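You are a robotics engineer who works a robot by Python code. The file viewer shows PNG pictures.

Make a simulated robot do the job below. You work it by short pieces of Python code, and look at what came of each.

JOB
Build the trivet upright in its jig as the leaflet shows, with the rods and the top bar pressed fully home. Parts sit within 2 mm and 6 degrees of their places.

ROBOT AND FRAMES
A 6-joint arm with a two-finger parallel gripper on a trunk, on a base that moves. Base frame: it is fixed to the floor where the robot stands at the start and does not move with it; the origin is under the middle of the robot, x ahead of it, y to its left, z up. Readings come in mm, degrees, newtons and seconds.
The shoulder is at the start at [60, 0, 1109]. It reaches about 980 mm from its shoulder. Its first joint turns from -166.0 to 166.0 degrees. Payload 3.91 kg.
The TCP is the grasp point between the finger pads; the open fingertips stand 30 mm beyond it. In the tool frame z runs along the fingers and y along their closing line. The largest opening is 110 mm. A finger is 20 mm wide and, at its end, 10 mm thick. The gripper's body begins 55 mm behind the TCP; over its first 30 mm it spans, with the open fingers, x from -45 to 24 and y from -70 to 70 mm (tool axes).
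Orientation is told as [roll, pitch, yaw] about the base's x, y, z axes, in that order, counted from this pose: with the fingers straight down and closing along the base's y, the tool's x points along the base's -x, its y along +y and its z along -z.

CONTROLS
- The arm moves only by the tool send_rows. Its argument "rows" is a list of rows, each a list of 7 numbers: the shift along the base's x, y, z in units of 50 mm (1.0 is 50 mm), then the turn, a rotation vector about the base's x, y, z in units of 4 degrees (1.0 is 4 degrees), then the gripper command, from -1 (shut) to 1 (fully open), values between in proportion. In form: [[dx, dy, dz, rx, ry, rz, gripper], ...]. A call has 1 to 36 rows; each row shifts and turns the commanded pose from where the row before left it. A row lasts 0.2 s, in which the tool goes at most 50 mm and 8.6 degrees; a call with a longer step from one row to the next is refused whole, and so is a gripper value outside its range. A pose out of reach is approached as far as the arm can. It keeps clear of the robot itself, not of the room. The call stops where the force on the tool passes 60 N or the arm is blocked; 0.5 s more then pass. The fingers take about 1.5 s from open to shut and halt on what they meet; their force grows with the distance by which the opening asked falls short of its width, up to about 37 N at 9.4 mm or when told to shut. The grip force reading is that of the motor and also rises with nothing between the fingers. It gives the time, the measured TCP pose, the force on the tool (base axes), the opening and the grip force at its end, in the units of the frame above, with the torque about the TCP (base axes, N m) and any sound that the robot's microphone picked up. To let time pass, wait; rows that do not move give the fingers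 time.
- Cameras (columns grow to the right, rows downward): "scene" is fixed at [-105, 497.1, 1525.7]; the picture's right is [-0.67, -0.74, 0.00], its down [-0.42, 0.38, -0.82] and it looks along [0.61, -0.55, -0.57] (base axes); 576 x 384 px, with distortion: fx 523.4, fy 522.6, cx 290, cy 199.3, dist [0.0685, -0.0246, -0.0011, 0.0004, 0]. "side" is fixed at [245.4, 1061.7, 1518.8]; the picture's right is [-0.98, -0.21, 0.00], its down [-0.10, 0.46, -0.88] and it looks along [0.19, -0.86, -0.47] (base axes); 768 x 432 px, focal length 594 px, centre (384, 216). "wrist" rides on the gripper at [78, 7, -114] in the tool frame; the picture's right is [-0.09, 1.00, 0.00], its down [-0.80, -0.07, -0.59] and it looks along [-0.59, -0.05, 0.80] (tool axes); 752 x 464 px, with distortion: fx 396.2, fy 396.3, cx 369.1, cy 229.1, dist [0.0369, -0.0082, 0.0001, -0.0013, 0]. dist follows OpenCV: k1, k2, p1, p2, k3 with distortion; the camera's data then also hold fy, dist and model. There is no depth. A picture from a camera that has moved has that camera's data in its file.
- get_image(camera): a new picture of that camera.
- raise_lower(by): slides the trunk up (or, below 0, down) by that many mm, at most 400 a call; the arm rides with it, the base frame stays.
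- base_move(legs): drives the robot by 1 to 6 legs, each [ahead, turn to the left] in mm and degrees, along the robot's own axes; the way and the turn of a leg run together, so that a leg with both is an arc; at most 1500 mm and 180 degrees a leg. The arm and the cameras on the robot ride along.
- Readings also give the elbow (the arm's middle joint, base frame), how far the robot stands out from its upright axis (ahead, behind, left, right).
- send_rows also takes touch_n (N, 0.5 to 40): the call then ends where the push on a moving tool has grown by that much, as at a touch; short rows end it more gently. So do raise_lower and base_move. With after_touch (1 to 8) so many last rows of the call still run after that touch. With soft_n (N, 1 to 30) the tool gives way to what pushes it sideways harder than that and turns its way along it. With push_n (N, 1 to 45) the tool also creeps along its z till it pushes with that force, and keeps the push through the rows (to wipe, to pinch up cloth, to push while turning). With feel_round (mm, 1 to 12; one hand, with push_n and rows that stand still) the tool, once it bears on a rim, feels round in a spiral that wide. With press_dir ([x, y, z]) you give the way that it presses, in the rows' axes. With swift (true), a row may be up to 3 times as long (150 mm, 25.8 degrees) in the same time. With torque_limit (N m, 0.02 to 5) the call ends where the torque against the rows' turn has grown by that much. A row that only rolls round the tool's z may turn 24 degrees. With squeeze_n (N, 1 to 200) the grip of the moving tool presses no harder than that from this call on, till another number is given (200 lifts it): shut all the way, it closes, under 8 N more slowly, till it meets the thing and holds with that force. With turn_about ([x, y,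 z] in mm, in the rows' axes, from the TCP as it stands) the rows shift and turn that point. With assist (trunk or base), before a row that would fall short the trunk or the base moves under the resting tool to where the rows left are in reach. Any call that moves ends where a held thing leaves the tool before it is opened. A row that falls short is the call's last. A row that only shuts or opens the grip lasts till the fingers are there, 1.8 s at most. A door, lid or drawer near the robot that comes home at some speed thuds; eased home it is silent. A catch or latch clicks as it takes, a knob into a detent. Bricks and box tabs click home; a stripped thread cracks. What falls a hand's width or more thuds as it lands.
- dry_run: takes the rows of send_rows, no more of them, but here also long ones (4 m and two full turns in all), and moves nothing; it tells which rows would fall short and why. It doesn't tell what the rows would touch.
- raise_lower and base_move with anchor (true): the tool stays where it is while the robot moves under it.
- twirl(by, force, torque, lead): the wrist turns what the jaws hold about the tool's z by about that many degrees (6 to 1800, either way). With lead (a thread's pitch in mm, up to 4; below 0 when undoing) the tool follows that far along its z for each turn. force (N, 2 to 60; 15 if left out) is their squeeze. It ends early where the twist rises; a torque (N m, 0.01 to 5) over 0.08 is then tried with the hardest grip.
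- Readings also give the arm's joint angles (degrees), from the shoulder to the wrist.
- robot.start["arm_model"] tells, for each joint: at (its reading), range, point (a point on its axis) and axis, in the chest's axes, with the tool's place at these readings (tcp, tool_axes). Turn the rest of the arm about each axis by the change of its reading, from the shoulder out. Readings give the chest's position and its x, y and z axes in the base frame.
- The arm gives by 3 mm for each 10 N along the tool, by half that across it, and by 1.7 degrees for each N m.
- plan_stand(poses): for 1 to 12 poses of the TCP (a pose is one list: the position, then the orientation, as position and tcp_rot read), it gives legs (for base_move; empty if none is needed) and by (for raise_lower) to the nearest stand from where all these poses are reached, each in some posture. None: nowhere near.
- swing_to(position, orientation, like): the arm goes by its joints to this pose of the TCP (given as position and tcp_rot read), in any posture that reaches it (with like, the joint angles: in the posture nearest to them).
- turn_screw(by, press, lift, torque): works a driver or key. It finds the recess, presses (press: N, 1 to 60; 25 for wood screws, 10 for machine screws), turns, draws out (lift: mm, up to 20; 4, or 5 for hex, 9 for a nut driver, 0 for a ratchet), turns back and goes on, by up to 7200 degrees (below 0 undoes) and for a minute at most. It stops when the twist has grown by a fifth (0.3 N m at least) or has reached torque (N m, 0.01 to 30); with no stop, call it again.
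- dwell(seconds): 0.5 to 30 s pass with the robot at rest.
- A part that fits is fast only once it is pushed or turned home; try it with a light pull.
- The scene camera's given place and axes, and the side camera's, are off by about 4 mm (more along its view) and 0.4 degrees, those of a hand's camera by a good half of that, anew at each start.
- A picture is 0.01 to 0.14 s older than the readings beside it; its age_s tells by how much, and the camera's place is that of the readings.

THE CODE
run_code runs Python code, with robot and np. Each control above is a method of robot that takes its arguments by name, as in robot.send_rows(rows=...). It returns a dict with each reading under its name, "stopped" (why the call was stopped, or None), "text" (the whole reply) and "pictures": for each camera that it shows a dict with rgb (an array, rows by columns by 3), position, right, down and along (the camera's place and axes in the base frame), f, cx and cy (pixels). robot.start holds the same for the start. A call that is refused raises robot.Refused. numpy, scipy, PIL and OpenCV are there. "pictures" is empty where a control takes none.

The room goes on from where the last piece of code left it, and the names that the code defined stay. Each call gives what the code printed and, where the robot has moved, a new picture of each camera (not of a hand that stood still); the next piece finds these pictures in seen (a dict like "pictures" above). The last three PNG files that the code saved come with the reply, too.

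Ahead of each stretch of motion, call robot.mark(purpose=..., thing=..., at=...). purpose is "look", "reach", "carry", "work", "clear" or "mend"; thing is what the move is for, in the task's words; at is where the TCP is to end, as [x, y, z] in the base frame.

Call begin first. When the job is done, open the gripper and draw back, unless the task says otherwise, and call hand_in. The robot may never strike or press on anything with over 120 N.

Request:
begin()

```text
The code runs in /workdir/runs/start0.
t: 0.0
position: [163.8, -426.3, 1045.0]
tcp_rot: [0.1, -0.1, 0.0]
contact_force: [0.6, 0.2, 1.0]
torque: [0.02, 0.02, -0.02]
grip_width: 110.2
grip_force: 0.1
joint angles: [76.2, 16.4, 0.0, 118.2, 0.0, 45.3, -76.3]
elbow: [94.1, -145.9, 1480.0]
trunk travel left (down, up): [-534.0, 76.0]
robot x, y, heading: [0.5, -0.5, -0.2]
stands out: [260.0, 260.0, 263.0, 497.0]
chest position: [1.9, -1.0, 1108.7]
chest axes: [[1.0, 0.0001, 0.0], [-0.0001, 1.0, 0.0], [0.0, 0.0, 1.0]]
at 0 s; pictures: scene, wrist, side
```

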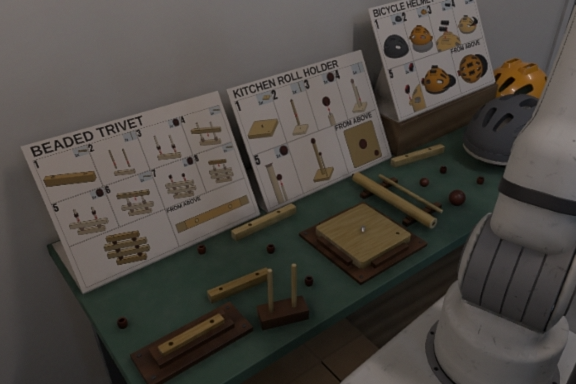

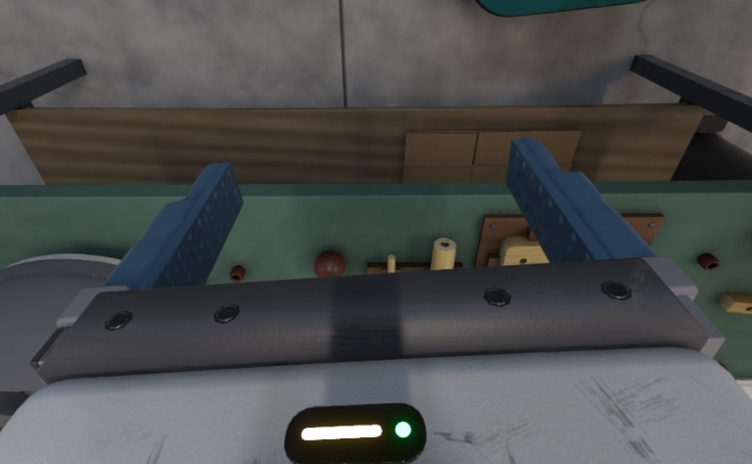

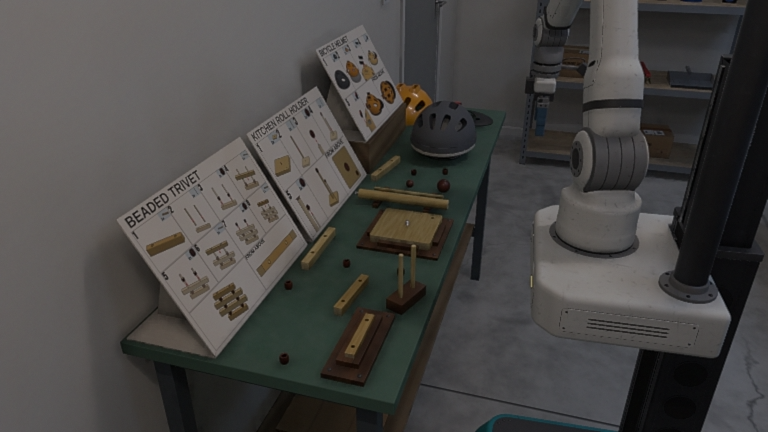

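```python
from PIL import Image
import cv2, json
s=robot.start
print({k:(v if k not in('pictures','text') else None) for k,v in s.items()})
for k,p in s['pictures'].items(): print(k,{a:(b if a!='rgb' else b.shape) for a,b in p.items()})
def crop(p,box,sc,name,gain=1.0):
    im=p['rgb'] if isinstance(p,dict) else p
    x0,y0,x1,y1=box
    c=im[y0:y1,x0:x1].astype(np.float32)*gain
    c=cv2.resize(np.clip(c,0,255),None,fx=sc,fy=sc,interpolation=cv2.INTER_CUBIC)
    Image.fromarray(np.clip(c,0,255).astype(np.uint8)).save(name)
def avg(cam,n=8):
    ps=[robot.get_image(camera=cam)['pictures'][cam] for i in range(n)]
    p=dict(ps[-1]); p['rgb']=np.mean([q['rgb'].astype(np.float32) for q in ps],0); return p
SC=avg('scene'); SD=avg('side')
crop(SC,(15,85,275,300),5,'a.png',1.6)
crop(SD,(110,130,315,365),5,'b.png',1.6)
```

```text
{'stopped': None, 'text': None, 't': 0.0, 'position': [163.8, -426.3, 1045.0], 'tcp_rot': [0.1, -0.1, 0.0], 'contact_force': [0.6, 0.2, 1.0], 'torque': [0.02, 0.02, -0.02], 'grip_width': 110.2, 'grip_force': 0.1, 'joint angles': [76.2, 16.4, 0.0, 118.2, 0.0, 45.3, -76.3], 'elbow': [94.1, -145.9, 1480.0], 'trunk travel left (down, up)': [-534.0, 76.0], 'robot x, y, heading': [0.5, -0.5, -0.2], 'stands out': [260.0, 260.0, 263.0, 497.0], 'chest position': [1.9, -1.0, 1108.7], 'chest axes': [[1.0, 0.0001, 0.0], [-0.0001, 1.0, 0.0], [0.0, 0.0, 1.0]], 'pictures': None, 'arm_model': {'at': [76.25, 16.44, 0.0, 118.23, 0.0, 45.34, -76.25], 'range': [[-164.0, 164.0], [-84.0, 118.0], [0.0, 0.0], [2.0, 147.0], [-164.0, 164.0], [-115.0, 115.0], [-172.0, 172.0]], 'point': [[60.0, 0.0, -159.8], [60.0, 0.0, 0.2], [68.1, -33.0, 115.2], [95.5, -145.1, 373.1], [121.9, -252.7, 316.7], [164.4, -426.6, 139.9], [164.4, -426.5, 69.9]], 'axis': [[0.0, 0.0, -1.0], [0.9713, 0.2377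, 0.0], [0.0, 0.0, 0.0], [0.9713, 0.2377, 0.0], [0.1691, -0.6908, -0.703], [0.9713, 0.2378, -0.0001], [-0.0001, 0.0001, -1.0]], 'slides': [False, False, False, False, False, False, False], 'tcp': [164.4, -426.5, -65.1], 'tool_axes': [[-1.0, -0.0001, 0.0001], [-0.0001, 1.0, 0.0001], [-0.0001, 0.0001, -1.0]]}}
scene {'position': array([-105. ,  497.1, 1525.7]), 'right': array([-0.6719, -0.7406,  0.    ]), 'down': array([-0.4234,  0.3841, -0.8205]), 'along': array([ 0.6077, -0.5513, -0.5716]), 'f': 523.4, 'cx': 290.0, 'cy': 199.3, 'fy': 522.6, 'dist': array([ 0.0685, -0.0246, -0.0011,  0.0004,  0.    ]), 'model': 'radial', 'age_s': 0.059, 'rgb': (384, 576, 3)}
wrist {'position': array([  88. , -419.4, 1158.7]), 'right': array([ 8.810e-02,  9.961e-01, -1.000e-04]), 'down': array([ 0.8009, -0.0708,  0.5945]), 'along': array([ 0.5922, -0.0524, -0.8041]), 'f': 396.2, 'cx': 369.1, 'cy': 229.1, 'fy': 396.3, 'dist': array([ 0.0369, -0.0082,  0.0001, -0.0013,  0.    ]), 'model': 'radial', 'age_s': 0.042, 'rgb': (464, 752, 3)}
side {'position': array([ 245.4, 1061.7, 1518.8]), 'right': array([-0.9767, -0.2145,  0.    ]), 'down': array([-0.1002,  0.4565, -0.8841]), 'along': array([ 0.1896, -0.8635, -0.4674]), 'f': 593.5, 'cx': 384.0, 'cy': 216.0, 'age_s': 0.094, 'rgb': (432, 768, 3)}
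at 0 s; pictures: a.png, b.png
```

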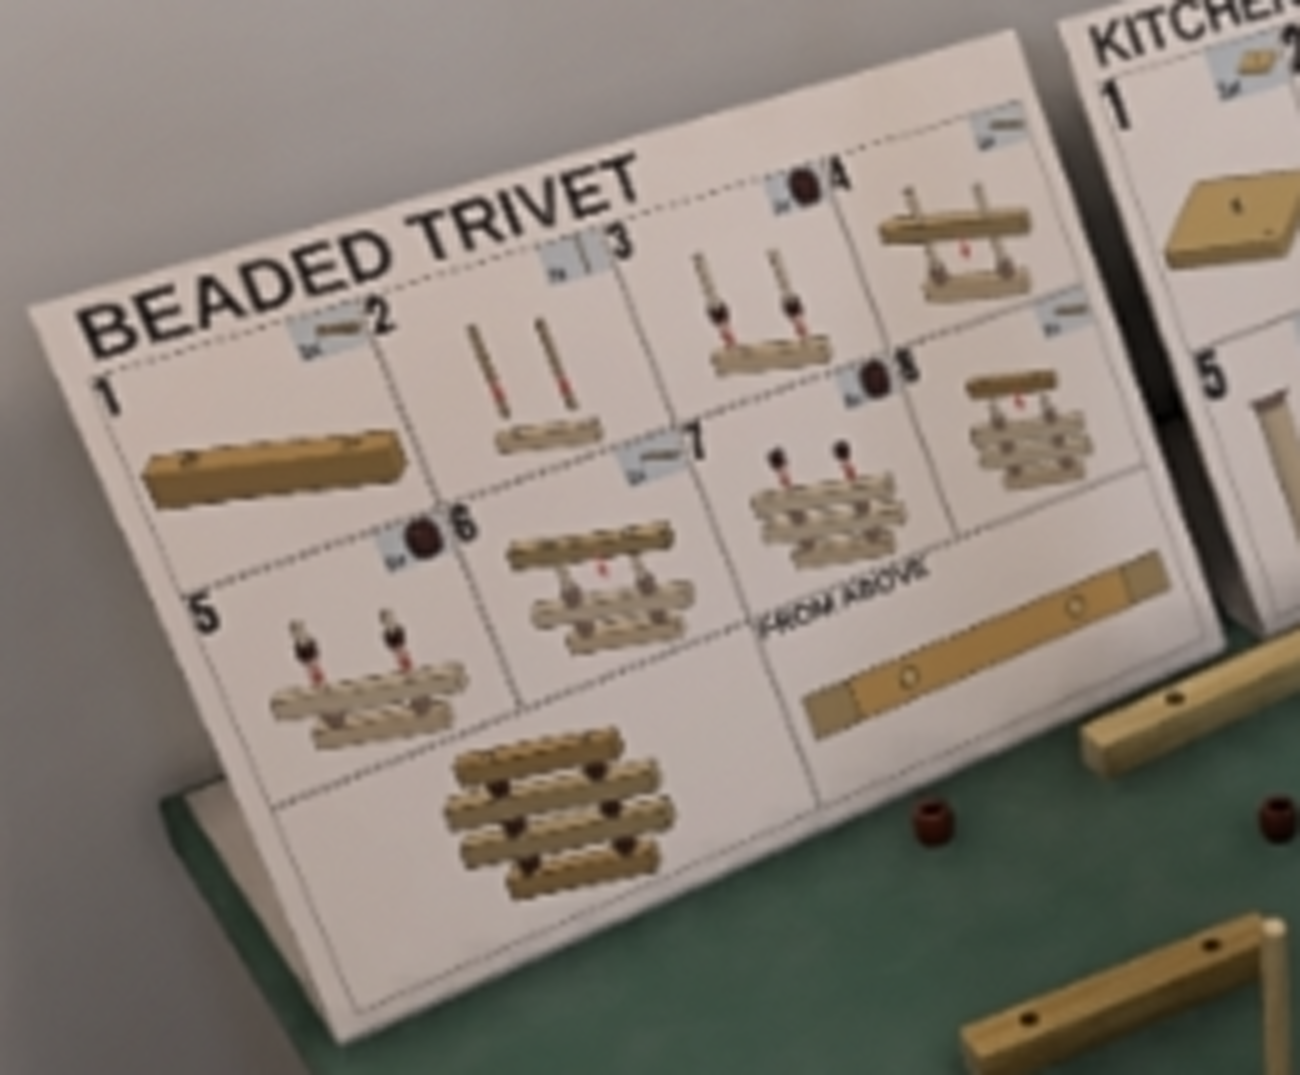

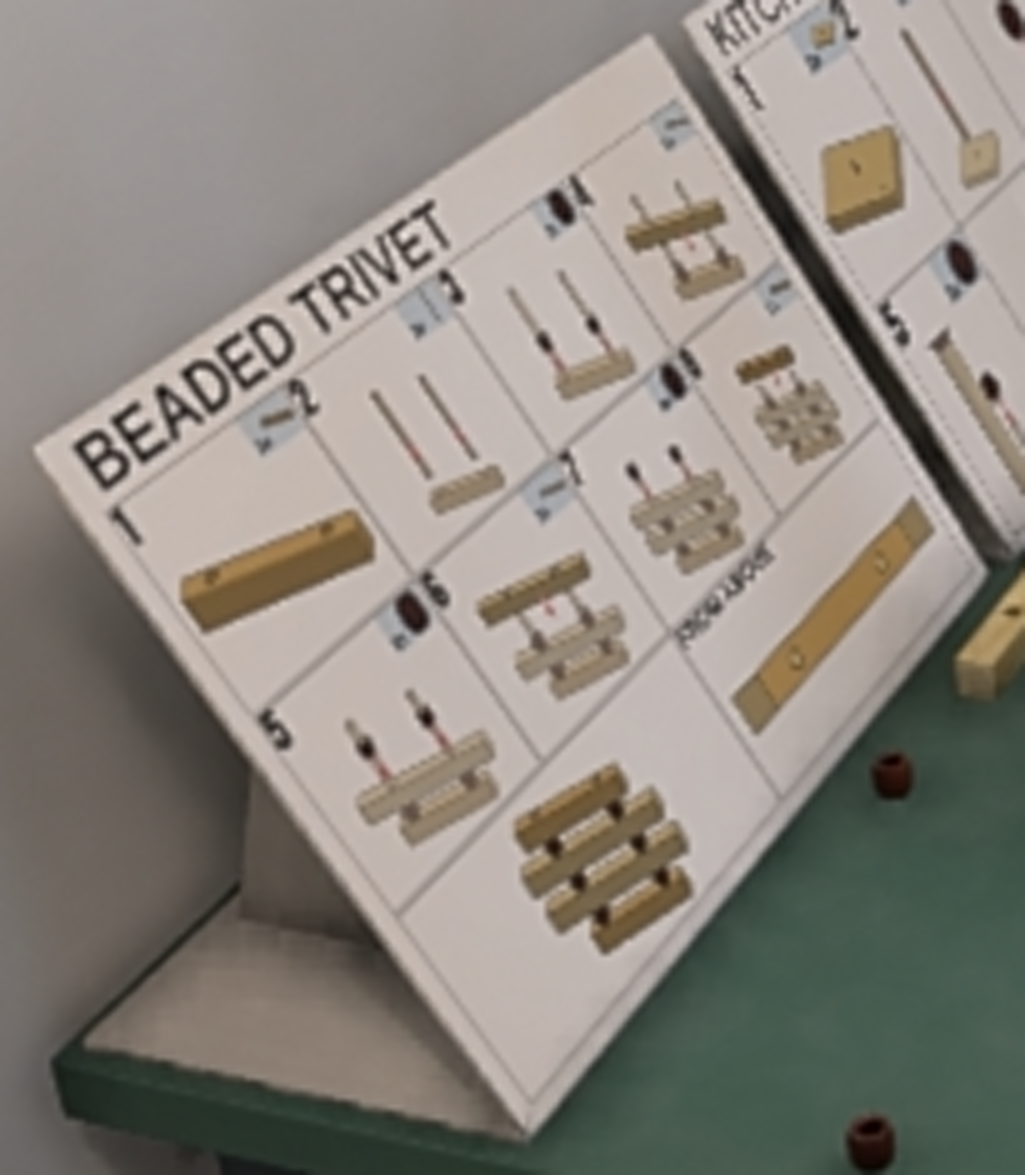

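```python
crop(SC,(105,190,335,384),6,'a.png',1.8)
crop(SC,(330,130,510,290),7,'b.png',1.8)
crop(SD,(260,140,480,400),5,'c.png',1.8)
```

```text
at 0 s; pictures: a.png, b.png, c.png
```

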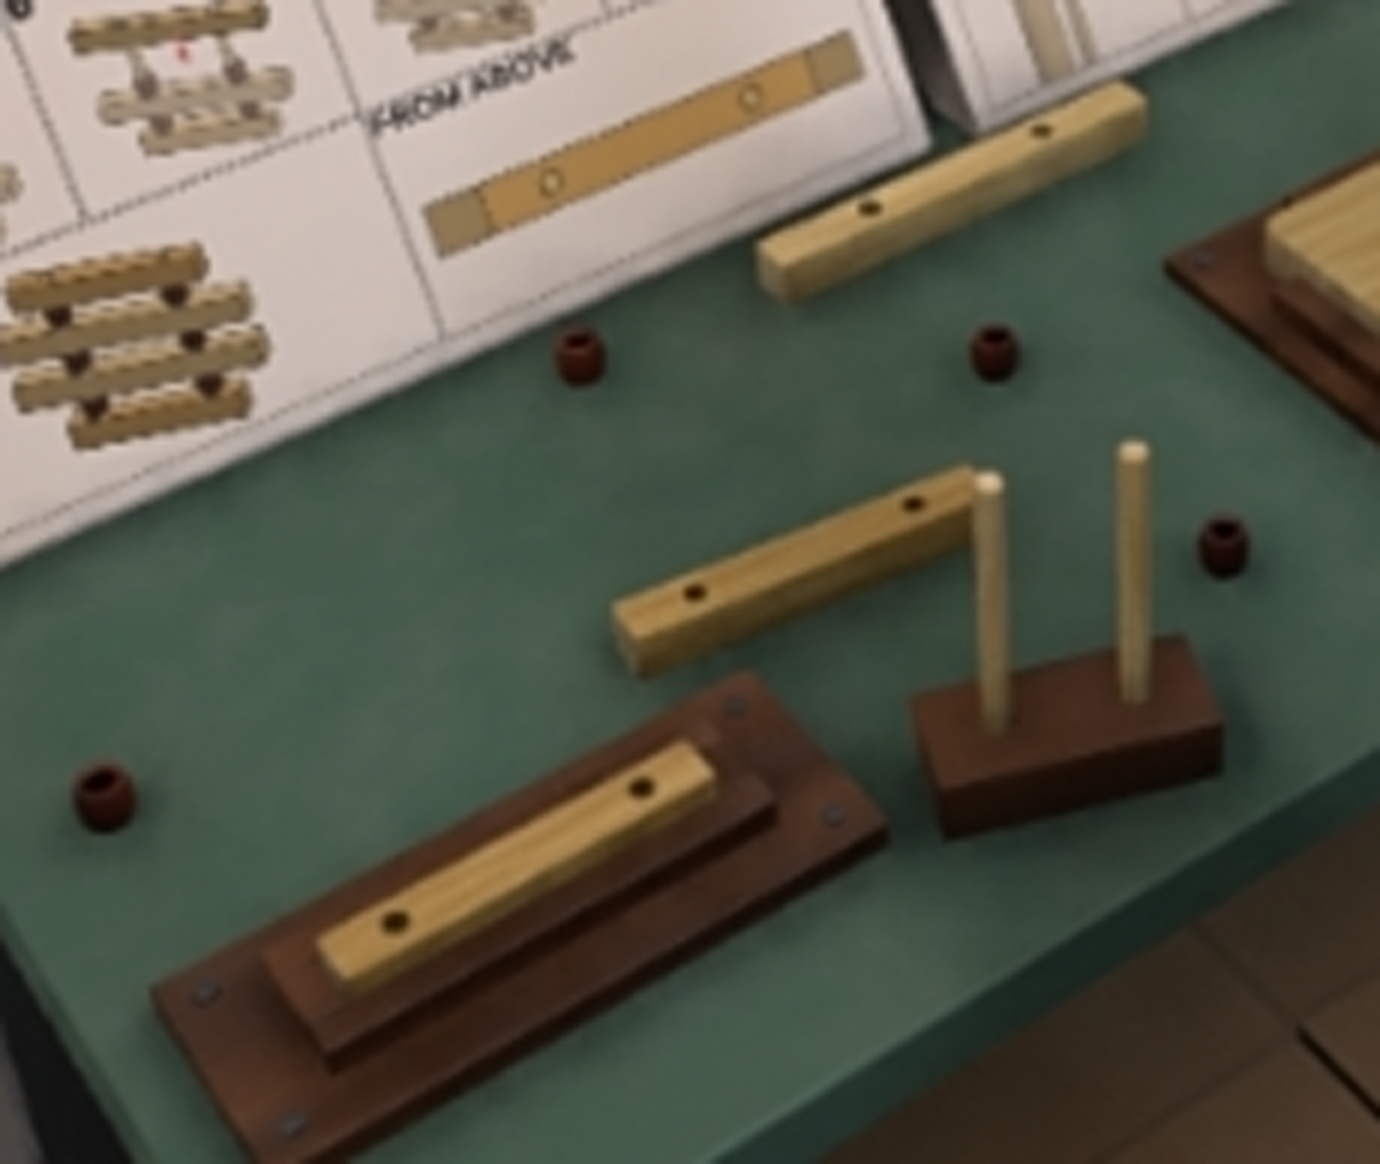

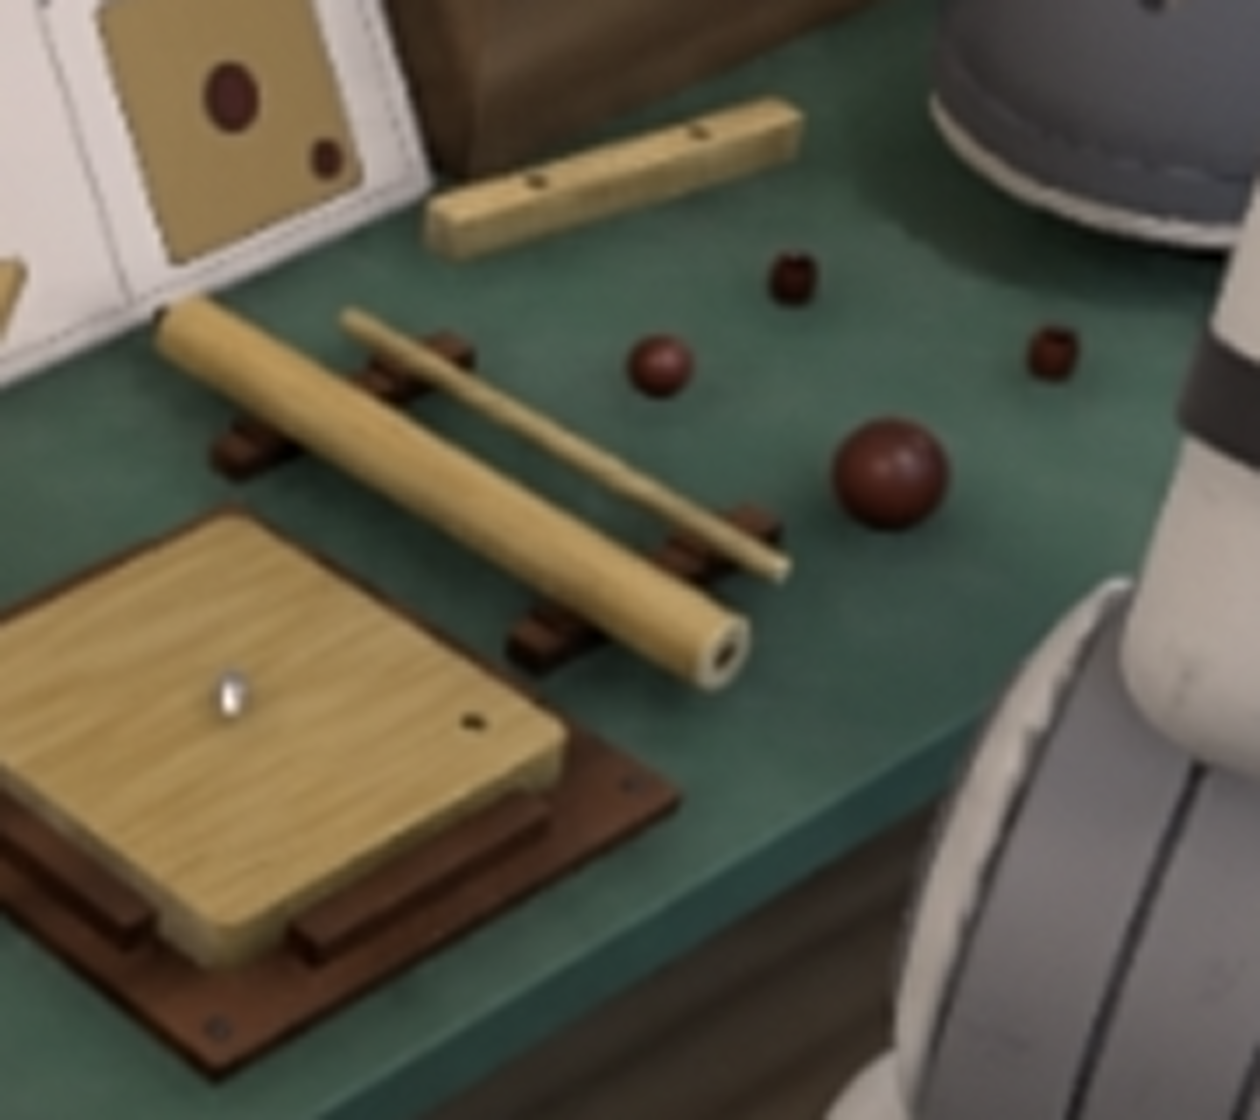

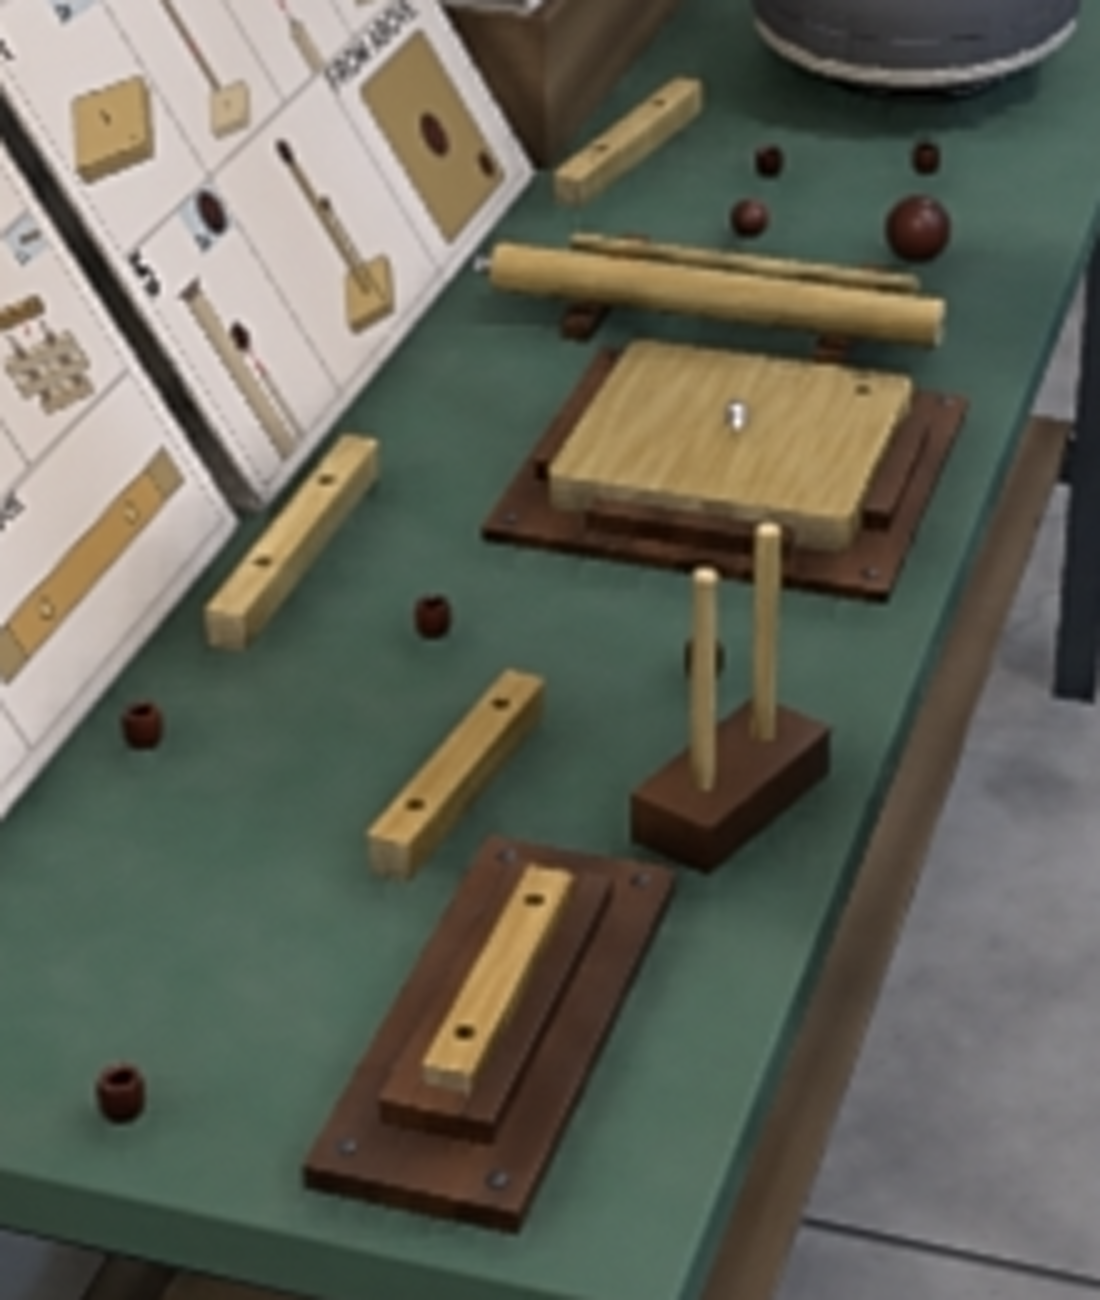

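```python
np.set_printoptions(precision=2,suppress=True,linewidth=160)
def K(p): return np.array([[p['f'],0,p['cx']],[0,p.get('fy',p['f']),p['cy']],[0,0,1.]])
def D(p): return np.array(p.get('dist',np.zeros(5)),float)
def Rc(p):
    M=np.array([p['right'],p['down'],p['along']],float)
    u,_,v=np.linalg.svd(M); return u@v
def ray(p,uv):
    n=cv2.undistortPoints(np.array([[uv]],float),K(p),D(p))[0,0]
    d=Rc(p).T@np.array([n[0],n[1],1.]); return np.array(p['position'],float),d/np.linalg.norm(d)
def proj(p,X):
    X=np.atleast_2d(np.array(X,float)); c=(X-np.array(p['position']))@Rc(p).T
    return cv2.projectPoints(c,np.zeros(3),np.zeros(3),K(p),D(p))[0][:,0]
def tri(obs):
    A=np.zeros((3,3));b=np.zeros(3);rs=[ray(p,uv) for p,uv in obs]
    for o,d in rs:
        M=np.eye(3)-np.outer(d,d);A+=M;b+=M@o
    X=np.linalg.solve(A,b)
    return X,[round(float(np.linalg.norm(np.cross(X-o,d))),2) for o,d in rs]
def onz(p,uv,z):
    o,d=ray(p,uv); return o+d*(z-o[2])/d[2]
def un(o,sc): return lambda u,v:(o[0]+(u+.5)/sc-.5,o[1]+(v+.5)/sc-.5)
A=un((105,190),6);B=un((330,130),7);C=un((260,140),5)
F={'h1':(A(395,921),C(464,1031)),'h2':(A(641,788),C(534,899)),
'top1':(A(695,593),C(415,804)),'top2':(A(913,504),C(500,703)),
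'L1a':(A(869,208),C(263,561)),'L1b':(A(1041,131),C(326,479)),
'L2a':(B(538,181),C(600,148)),'L2b':(B(698,132),C(658,102)),
'rod1':(A(989,482),C(706,575)),'rod2':(A(1134,450),C(768,528)),
'rod1b':(A(996,728),C(705,786)),'rod2b':(A(1135,697),C(764,736)),
'b1':(A(104,797),C(121,1094)),'b2':(A(580,356),C(142,725)),'b3':(A(994,352),C(433,616)),'b4':(A(1223,546),C(704,657)),
'b5':(B(793,278),C(769,160)),'b6':(B(1053,353),C(926,157)),
's1':(A(206,993),C(347,1145)),'s2':(A(291,1123),C(498,1180)),'s3':(A(735,705),C(507,855)),'s4':(A(834,816),C(639,879)),
'ball':(B(890,474),C(918,228)),'ball2':(B(660,366),C(749,217)),'kh':(B(473,721),C(863,389)),
'st1':(A(945,790),C(708,826)),'st2':(A(1222,725),C(830,728)),'st1b':(A(947,838),C(708,871)),}
P0={}
for k,(a,c) in F.items():
    P0[k],e=tri([(SC,a),(SD,c)]);print(k,P0[k],e)
for a,b in(('h1','h2'),('top1','top2'),('L1a','L1b'),('L2a','L2b')):
    d=P0[a]-P0[b];print(a,np.linalg.norm(d),np.degrees(np.arctan2(-d[0],d[1])))
A2=un((15,85),5);B2=un((110,130),5)
for k,a,b in(('tl',A2(28,306),B2(35,448)),('tr',A2(1013,30),B2(651,35)),('bl',A2(340,1043),B2(528,1138)),('br',A2(1224,645),B2(987,572))):
    print(k,tri([(SC,a),(SD,b)]))
```

```text
h1 [484.38 242.45 798.66] [0.56, 0.56]
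h2 [478.01 161.1  798.51] [0.61, 0.61]
top1 [546.18  92.96 785.1 ] [0.5, 0.5]
top2 [530.39  12.93 785.3 ] [0.28, 0.28]
L1a [670.51 -79.55 785.13] [0.04, 0.04]
L1b [ 665.58 -163.32  783.66] [0.18, 0.18]
L2a [ 627.14 -610.57  779.15] [0.99, 0.99]
L2b [ 606.13 -688.04  780.85] [1.03, 1.03]
rod1 [430.51  60.57 892.8 ] [0.36, 0.36]
rod2 [412.35  19.19 892.82] [0.61, 0.61]
rod1b [429.44  61.53 790.48] [0.22, 0.22]
rod2b [411.56  19.02 789.  ] [0.82, 0.82]
b1 [607.87 274.21 773.04] [0.24, 0.24]
b2 [685.53  45.02 772.41] [0.21, 0.21]
b3 [584.29 -69.07 772.51] [0.05, 0.05]
b4 [453.23 -60.33 773.31] [0.35, 0.35]
b5 [ 524.2  -638.65  768.46] [0.85, 0.85]
b6 [ 428.11 -665.95  767.62] [0.59, 0.59]
s1 [515.54 288.94 778.58] [1.01, 1.01]
s2 [458.78 293.88 778.72] [0.23, 0.23]
s3 [502.58 109.44 778.05] [0.43, 0.43]
s4 [445.9  113.7  777.57] [1.12, 1.12]
ball [ 417.22 -539.15  776.58] [0.46, 0.46]
ball2 [ 520.35 -547.22  769.84] [0.33, 0.33]
kh [ 415.75 -298.86  793.13] [0.32, 0.32]
st1 [422.5   88.18 789.3 ] [1.12, 1.12]
st2 [384.85   6.44 788.56] [0.9, 0.9]
st1b [422.47  88.17 766.99] [0.62, 0.62]
h1 81.60165113244105 -4.475721922205024
top1 81.58044844979358 -11.163449652113906
L1a 83.92946557110902 -3.3685875129357252
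L2a 80.29492656264888 -15.171378484202497
tl (array([ 886.38,  282.76, 1037.01]), [0.65, 0.65])
tr (array([ 855.17, -146.26, 1035.89]), [0.43, 0.43])
bl (array([736.44, 293.23, 767.63]), [0.59, 0.59])
br (array([ 703.85, -136.21,  769.6 ]), [0.14, 0.14])
at 0 s; pictures: none, as the robot has not moved
```

```python
ZT=765
for uv in (A(700,1160),A(1375,750),B(330,1110),B(980,710)): print('edge',onz(SC,uv,ZT))
for uv in (C(685,1290),C(900,720),C(1095,215)): print('edge',onz(SD,uv,ZT))
print('leaf2 bl',tri([(SC,A(975,137)),(SD,C(262,510))]),'br',tri([(SC,B(432,187)),(SD,C(536,170))]))
print('box',onz(SC,B(470,178),762),onz(SC,B(860,5),762),onz(SD,C(545,170),762),onz(SD,C(680,5),762))
print('helmet',[onz(SD,C(*q),765) for q in((755,20),(800,65),(900,90),(1000,80))])
poses=[[484,242,930,0,0,86],[608,274,797,0,0,86],[608,274,900,0,0,0],[616,-649,795,0,0,75],[616,-649,900,0,0,75],[412,19,990,0,0,86],[453,-60,797,0,0,0],[428,-666,797,0,0,0]]
r=robot.plan_stand(poses=poses);print(r['text'])
crop(SD,(340,10,768,432),3,'a.png',1.8)
crop(SC,(340,0,576,220),5,'b.png',1.8)
W0=avg('wrist');crop(W0,(0,0,752,464),2,'c.png',1.2)
```

```text
edge [380.71 212.54 765.  ]
edge [358.87 -37.47 765.  ]
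edge [ 349.94 -154.2   765.  ]
edge [ 327.93 -458.43  765.  ]
edge [386.6  317.62 765.  ]
edge [360.45 -41.77 765.  ]
edge [ 316.83 -604.95  765.  ]
leaf2 bl (array([ 697.57, -155.3 ,  766.74]), [0.21, 0.21]) br (array([ 663.63, -590.75,  768.87]), [0.68, 0.68])
box [ 665.64 -618.98  762.  ] [ 645.59 -867.67  762.  ] [ 661.27 -605.63  762.  ] [ 636.02 -911.36  762.  ]
helmet [array([ 576.81, -885.64,  765.  ]), array([ 531.89, -808.21,  765.  ]), array([ 459.38, -778.3 ,  765.  ]), array([ 396.  , -810.33,  765.  ])]
legs: [[0.0, -63.4], [167.7, 0.0], [0.0, 63.4]]
by: 0.0
at 0 s; pictures: scene, wrist, side, a.png, b.png, c.png
```

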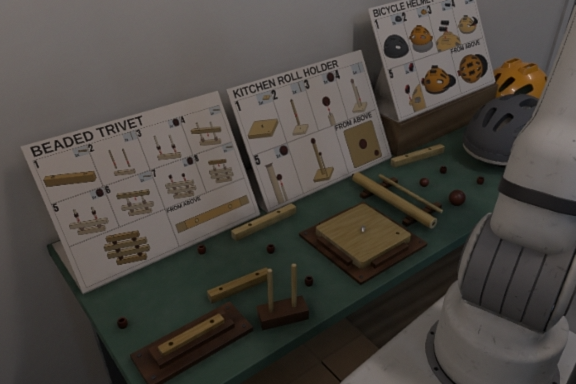

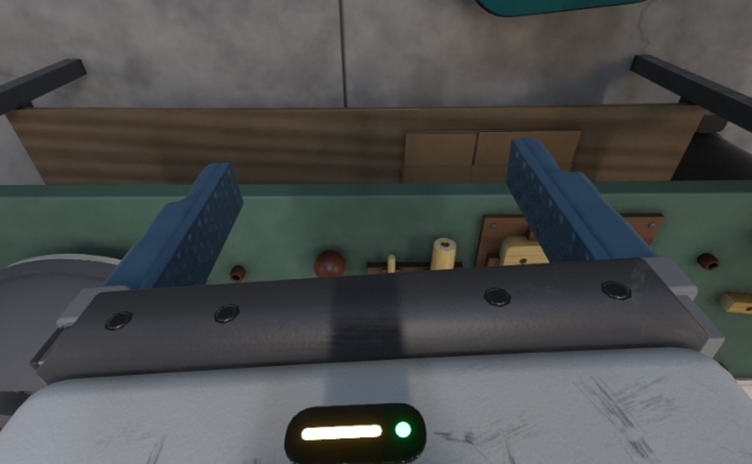

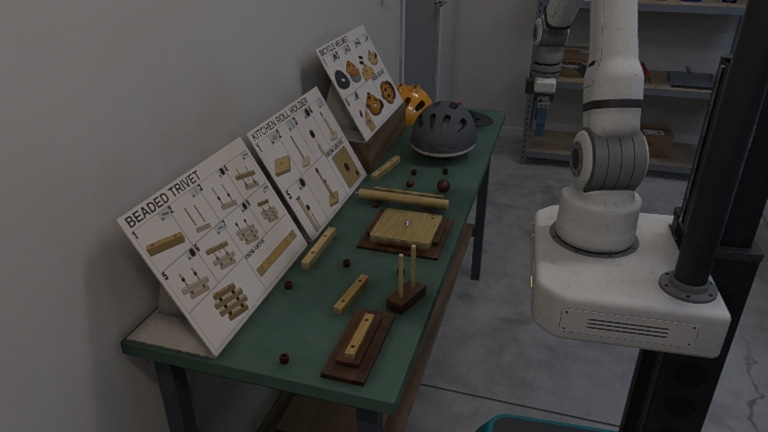

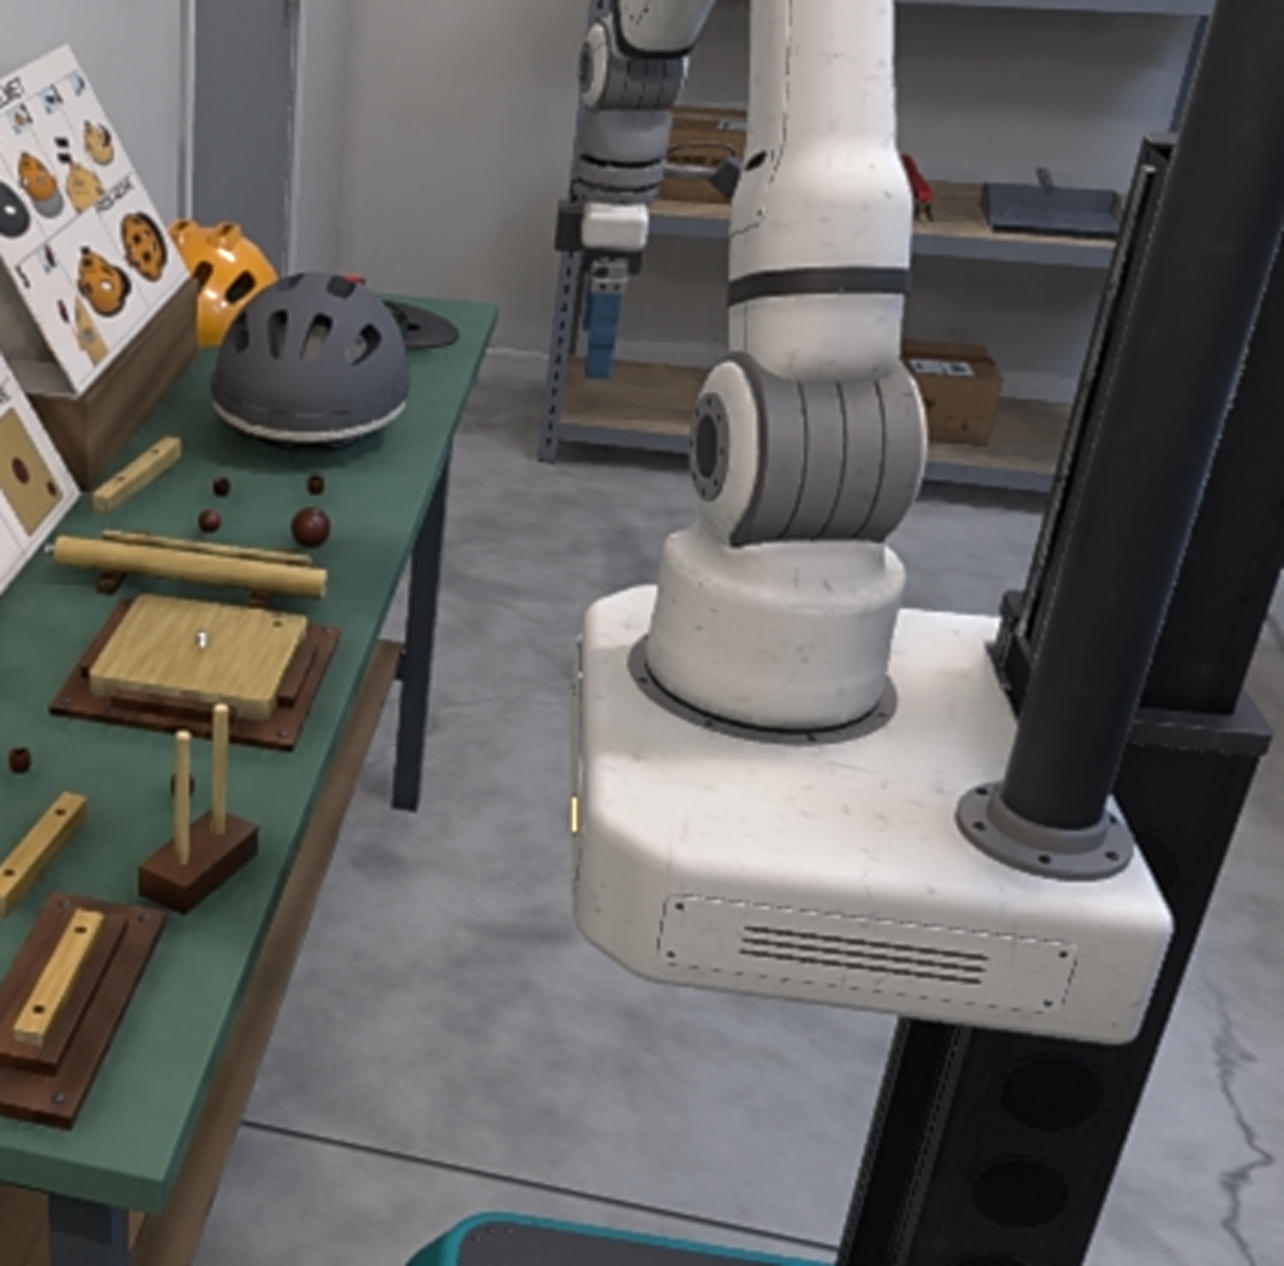

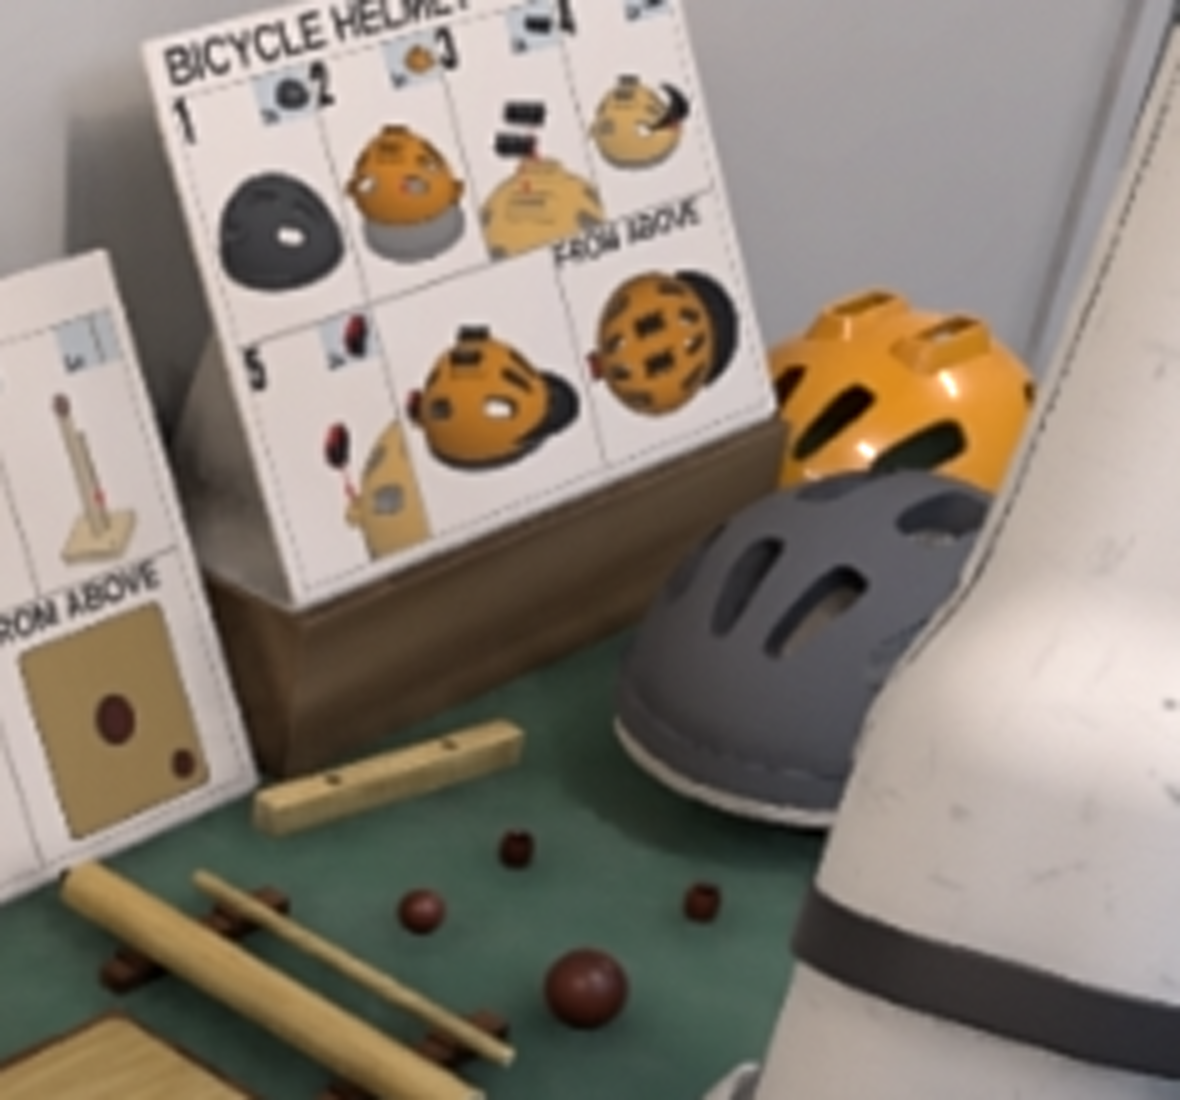

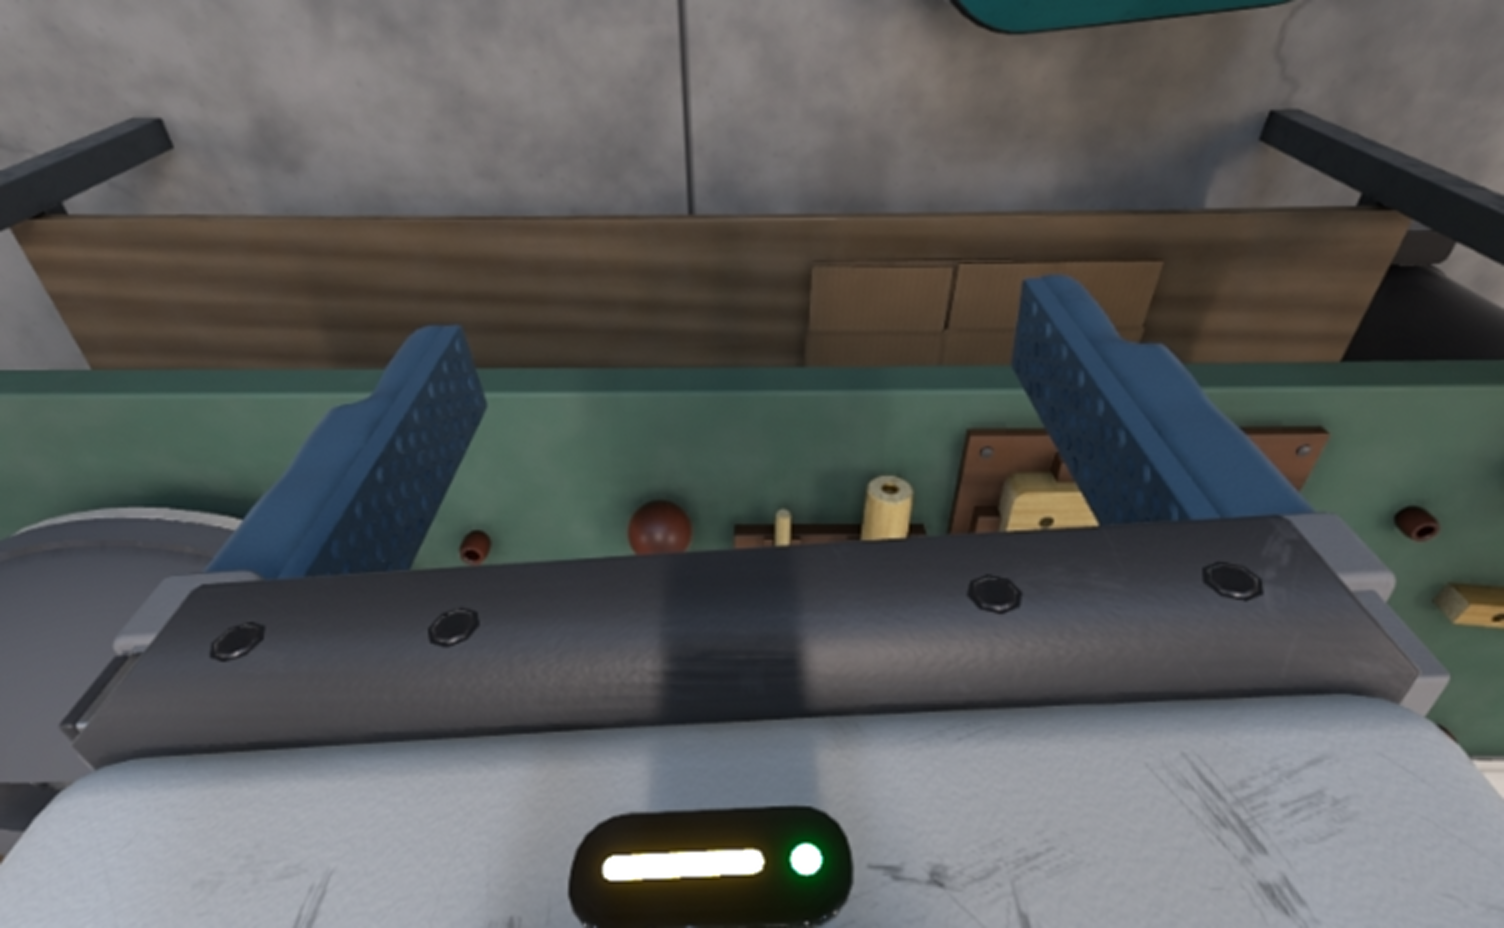

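```python
from scipy.spatial.transform import Rotation as Rot
R0=np.diag([-1.,1,-1])
def Rt(rpy): return Rot.from_euler('xyz',rpy,degrees=True).as_matrix()@R0
def rpy(R): return Rot.from_matrix(R@R0).as_euler('xyz',degrees=True)
S3=un((340,10),3);B5=un((340,0),5);Wz=un((0,0),2)
print('box top near',tri([(SC,B5(298,612)),(SD,S3(80,397))]),'far',tri([(SC,B5(783,418)),(SD,S3(195,279))]),'leaf top',tri([(SC,B5(141,42)),(SD,S3(-69,120))]))
print('helmet top',tri([(SC,B5(900,475)),(SD,S3(312,275))]))
for z in (150,200,250,300):print('base',z,onz(W0,Wz(1010,32),z),onz(W0,Wz(1280,2),z),onz(W0,Wz(952,2),z),'|',onz(SD,S3(480,1213),z),onz(SD,S3(830,1260),z),onz(SD,S3(440,1240),z))
print('leg foot',onz(SD,S3(394,808),0),onz(W0,Wz(1270,112),0),onz(W0,Wz(162,120),0))
Rw=Rt(s['tcp_rot']);print('cam in tool',Rw.T@(W0['position']-s['position']),Rc(W0)@Rw)
WT=dict(W0);WT['position']=Rw.T@(W0['position']-s['position']);WT['right'],WT['down'],WT['along']=Rc(W0)@Rw
def onax(p,uv,i,v):
    o,d=ray(p,uv); return o+d*(v-o[i])/d[i]
print('rail bottom corners',onz(WT,Wz(200,587),-55),onz(WT,Wz(1285,516),-55))
for x in (12,15,20,24):print(x,'rail',onax(WT,Wz(78,738),0,x),onax(WT,Wz(1418,675),0,x),'white',onax(WT,Wz(0,830),0,x),onax(WT,Wz(1500,820),0,x),onax(WT,Wz(700,735),0,x))
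print('tips',[onz(WT,Wz(*q),30) for q in((461,326),(487,400),(1024,281),(1013,365))])
for k,q in(('b6',(475,547)),('b4',(1417,523)),('ball',(659,531))):print(k,P0[k],onz(W0,Wz(*q),P0[k][2]))
crop(SD,(505,0,605,150),8,'a.png',1.8)
```

```text
box top near (array([ 670.49, -616.74,  864.56]), [1.62, 1.62]) far (array([  632.69, -1055.37,   862.83]), [3.79, 3.79]) leaf top (array([ 815.05, -613.73, 1141.15]), [2.81, 2.81])
helmet top (array([ 464.12, -849.74,  939.53]), [3.28, 3.28])
base 150 [ 264.56 -128.93  150.  ] [264.5  160.01 150.  ] [ 229.1  -195.85  150.  ] | [ 184.04 -290.37  150.  ] [-153.26 -302.66  150.  ] [ 221.13 -246.29  150.  ]
base 200 [ 255.81 -143.33  200.  ] [255.75 131.29 200.  ] [ 222.11 -206.93  200.  ] | [ 186.28 -240.98  200.  ] [-138.7  -252.83  200.  ] [ 222.02 -198.51  200.  ]
base 250 [ 247.05 -157.72  250.  ] [247.   102.57 250.  ] [ 215.11 -218.01  250.  ] | [ 188.52 -191.59  250.  ] [-124.14 -202.99  250.  ] [ 222.91 -150.73  250.  ]
base 300 [ 238.3  -172.12  300.  ] [238.25  73.85 300.  ] [ 208.12 -229.09  300.  ] | [ 190.76 -142.2   300.  ] [-109.57 -153.15  300.  ] [ 223.79 -102.95  300.  ]
leg foot [  342.29 -1229.07     0.  ] [422.67 274.87   0.  ] [  302.69 -1223.82     0.  ]
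cam in tool [  75.6     7.1  -113.82] [[-0.09  1.    0.  ]
 [-0.8  -0.07 -0.59]
 [-0.59 -0.05  0.81]]
rail bottom corners [ 20.91 -53.43 -55.  ] [ 21.1   54.77 -55.  ]
12 rail [ 12.   -63.84 -65.83] [ 12.    62.41 -66.91] white [ 12.   -64.42 -75.03] [ 12.   59.5 -80.2] [ 12.    -2.19 -69.76]
15 rail [ 15.   -60.49 -68.09] [ 15.    59.8  -69.13] white [ 15.   -61.05 -76.86] [ 15.    57.03 -81.79] [ 15.    -1.75 -71.84]
20 rail [ 20.   -54.92 -71.86] [ 20.    55.45 -72.81] white [ 20.   -55.43 -79.91] [ 20.    52.91 -84.43] [ 20.    -1.02 -75.3 ]
24 rail [ 24.   -50.46 -74.88] [ 24.    51.97 -75.76] white [ 24.   -50.93 -82.35] [ 24.    49.61 -86.55] [ 24.    -0.44 -78.07]
tips [array([  7.65, -54.85,  30.  ]), array([ -9.83, -54.54,  30.  ]), array([ 7.6 , 55.96, 30.  ]), array([-10.92,  56.06,  30.  ])]
b6 [ 428.11 -665.95  767.62] [ 433.32 -625.95  767.62]
b4 [453.23 -60.33 773.31] [459.63 -22.83 773.31]
ball [ 417.22 -539.15  776.58] [ 422.45 -500.4   776.58]
at 0 s; pictures: a.png
```

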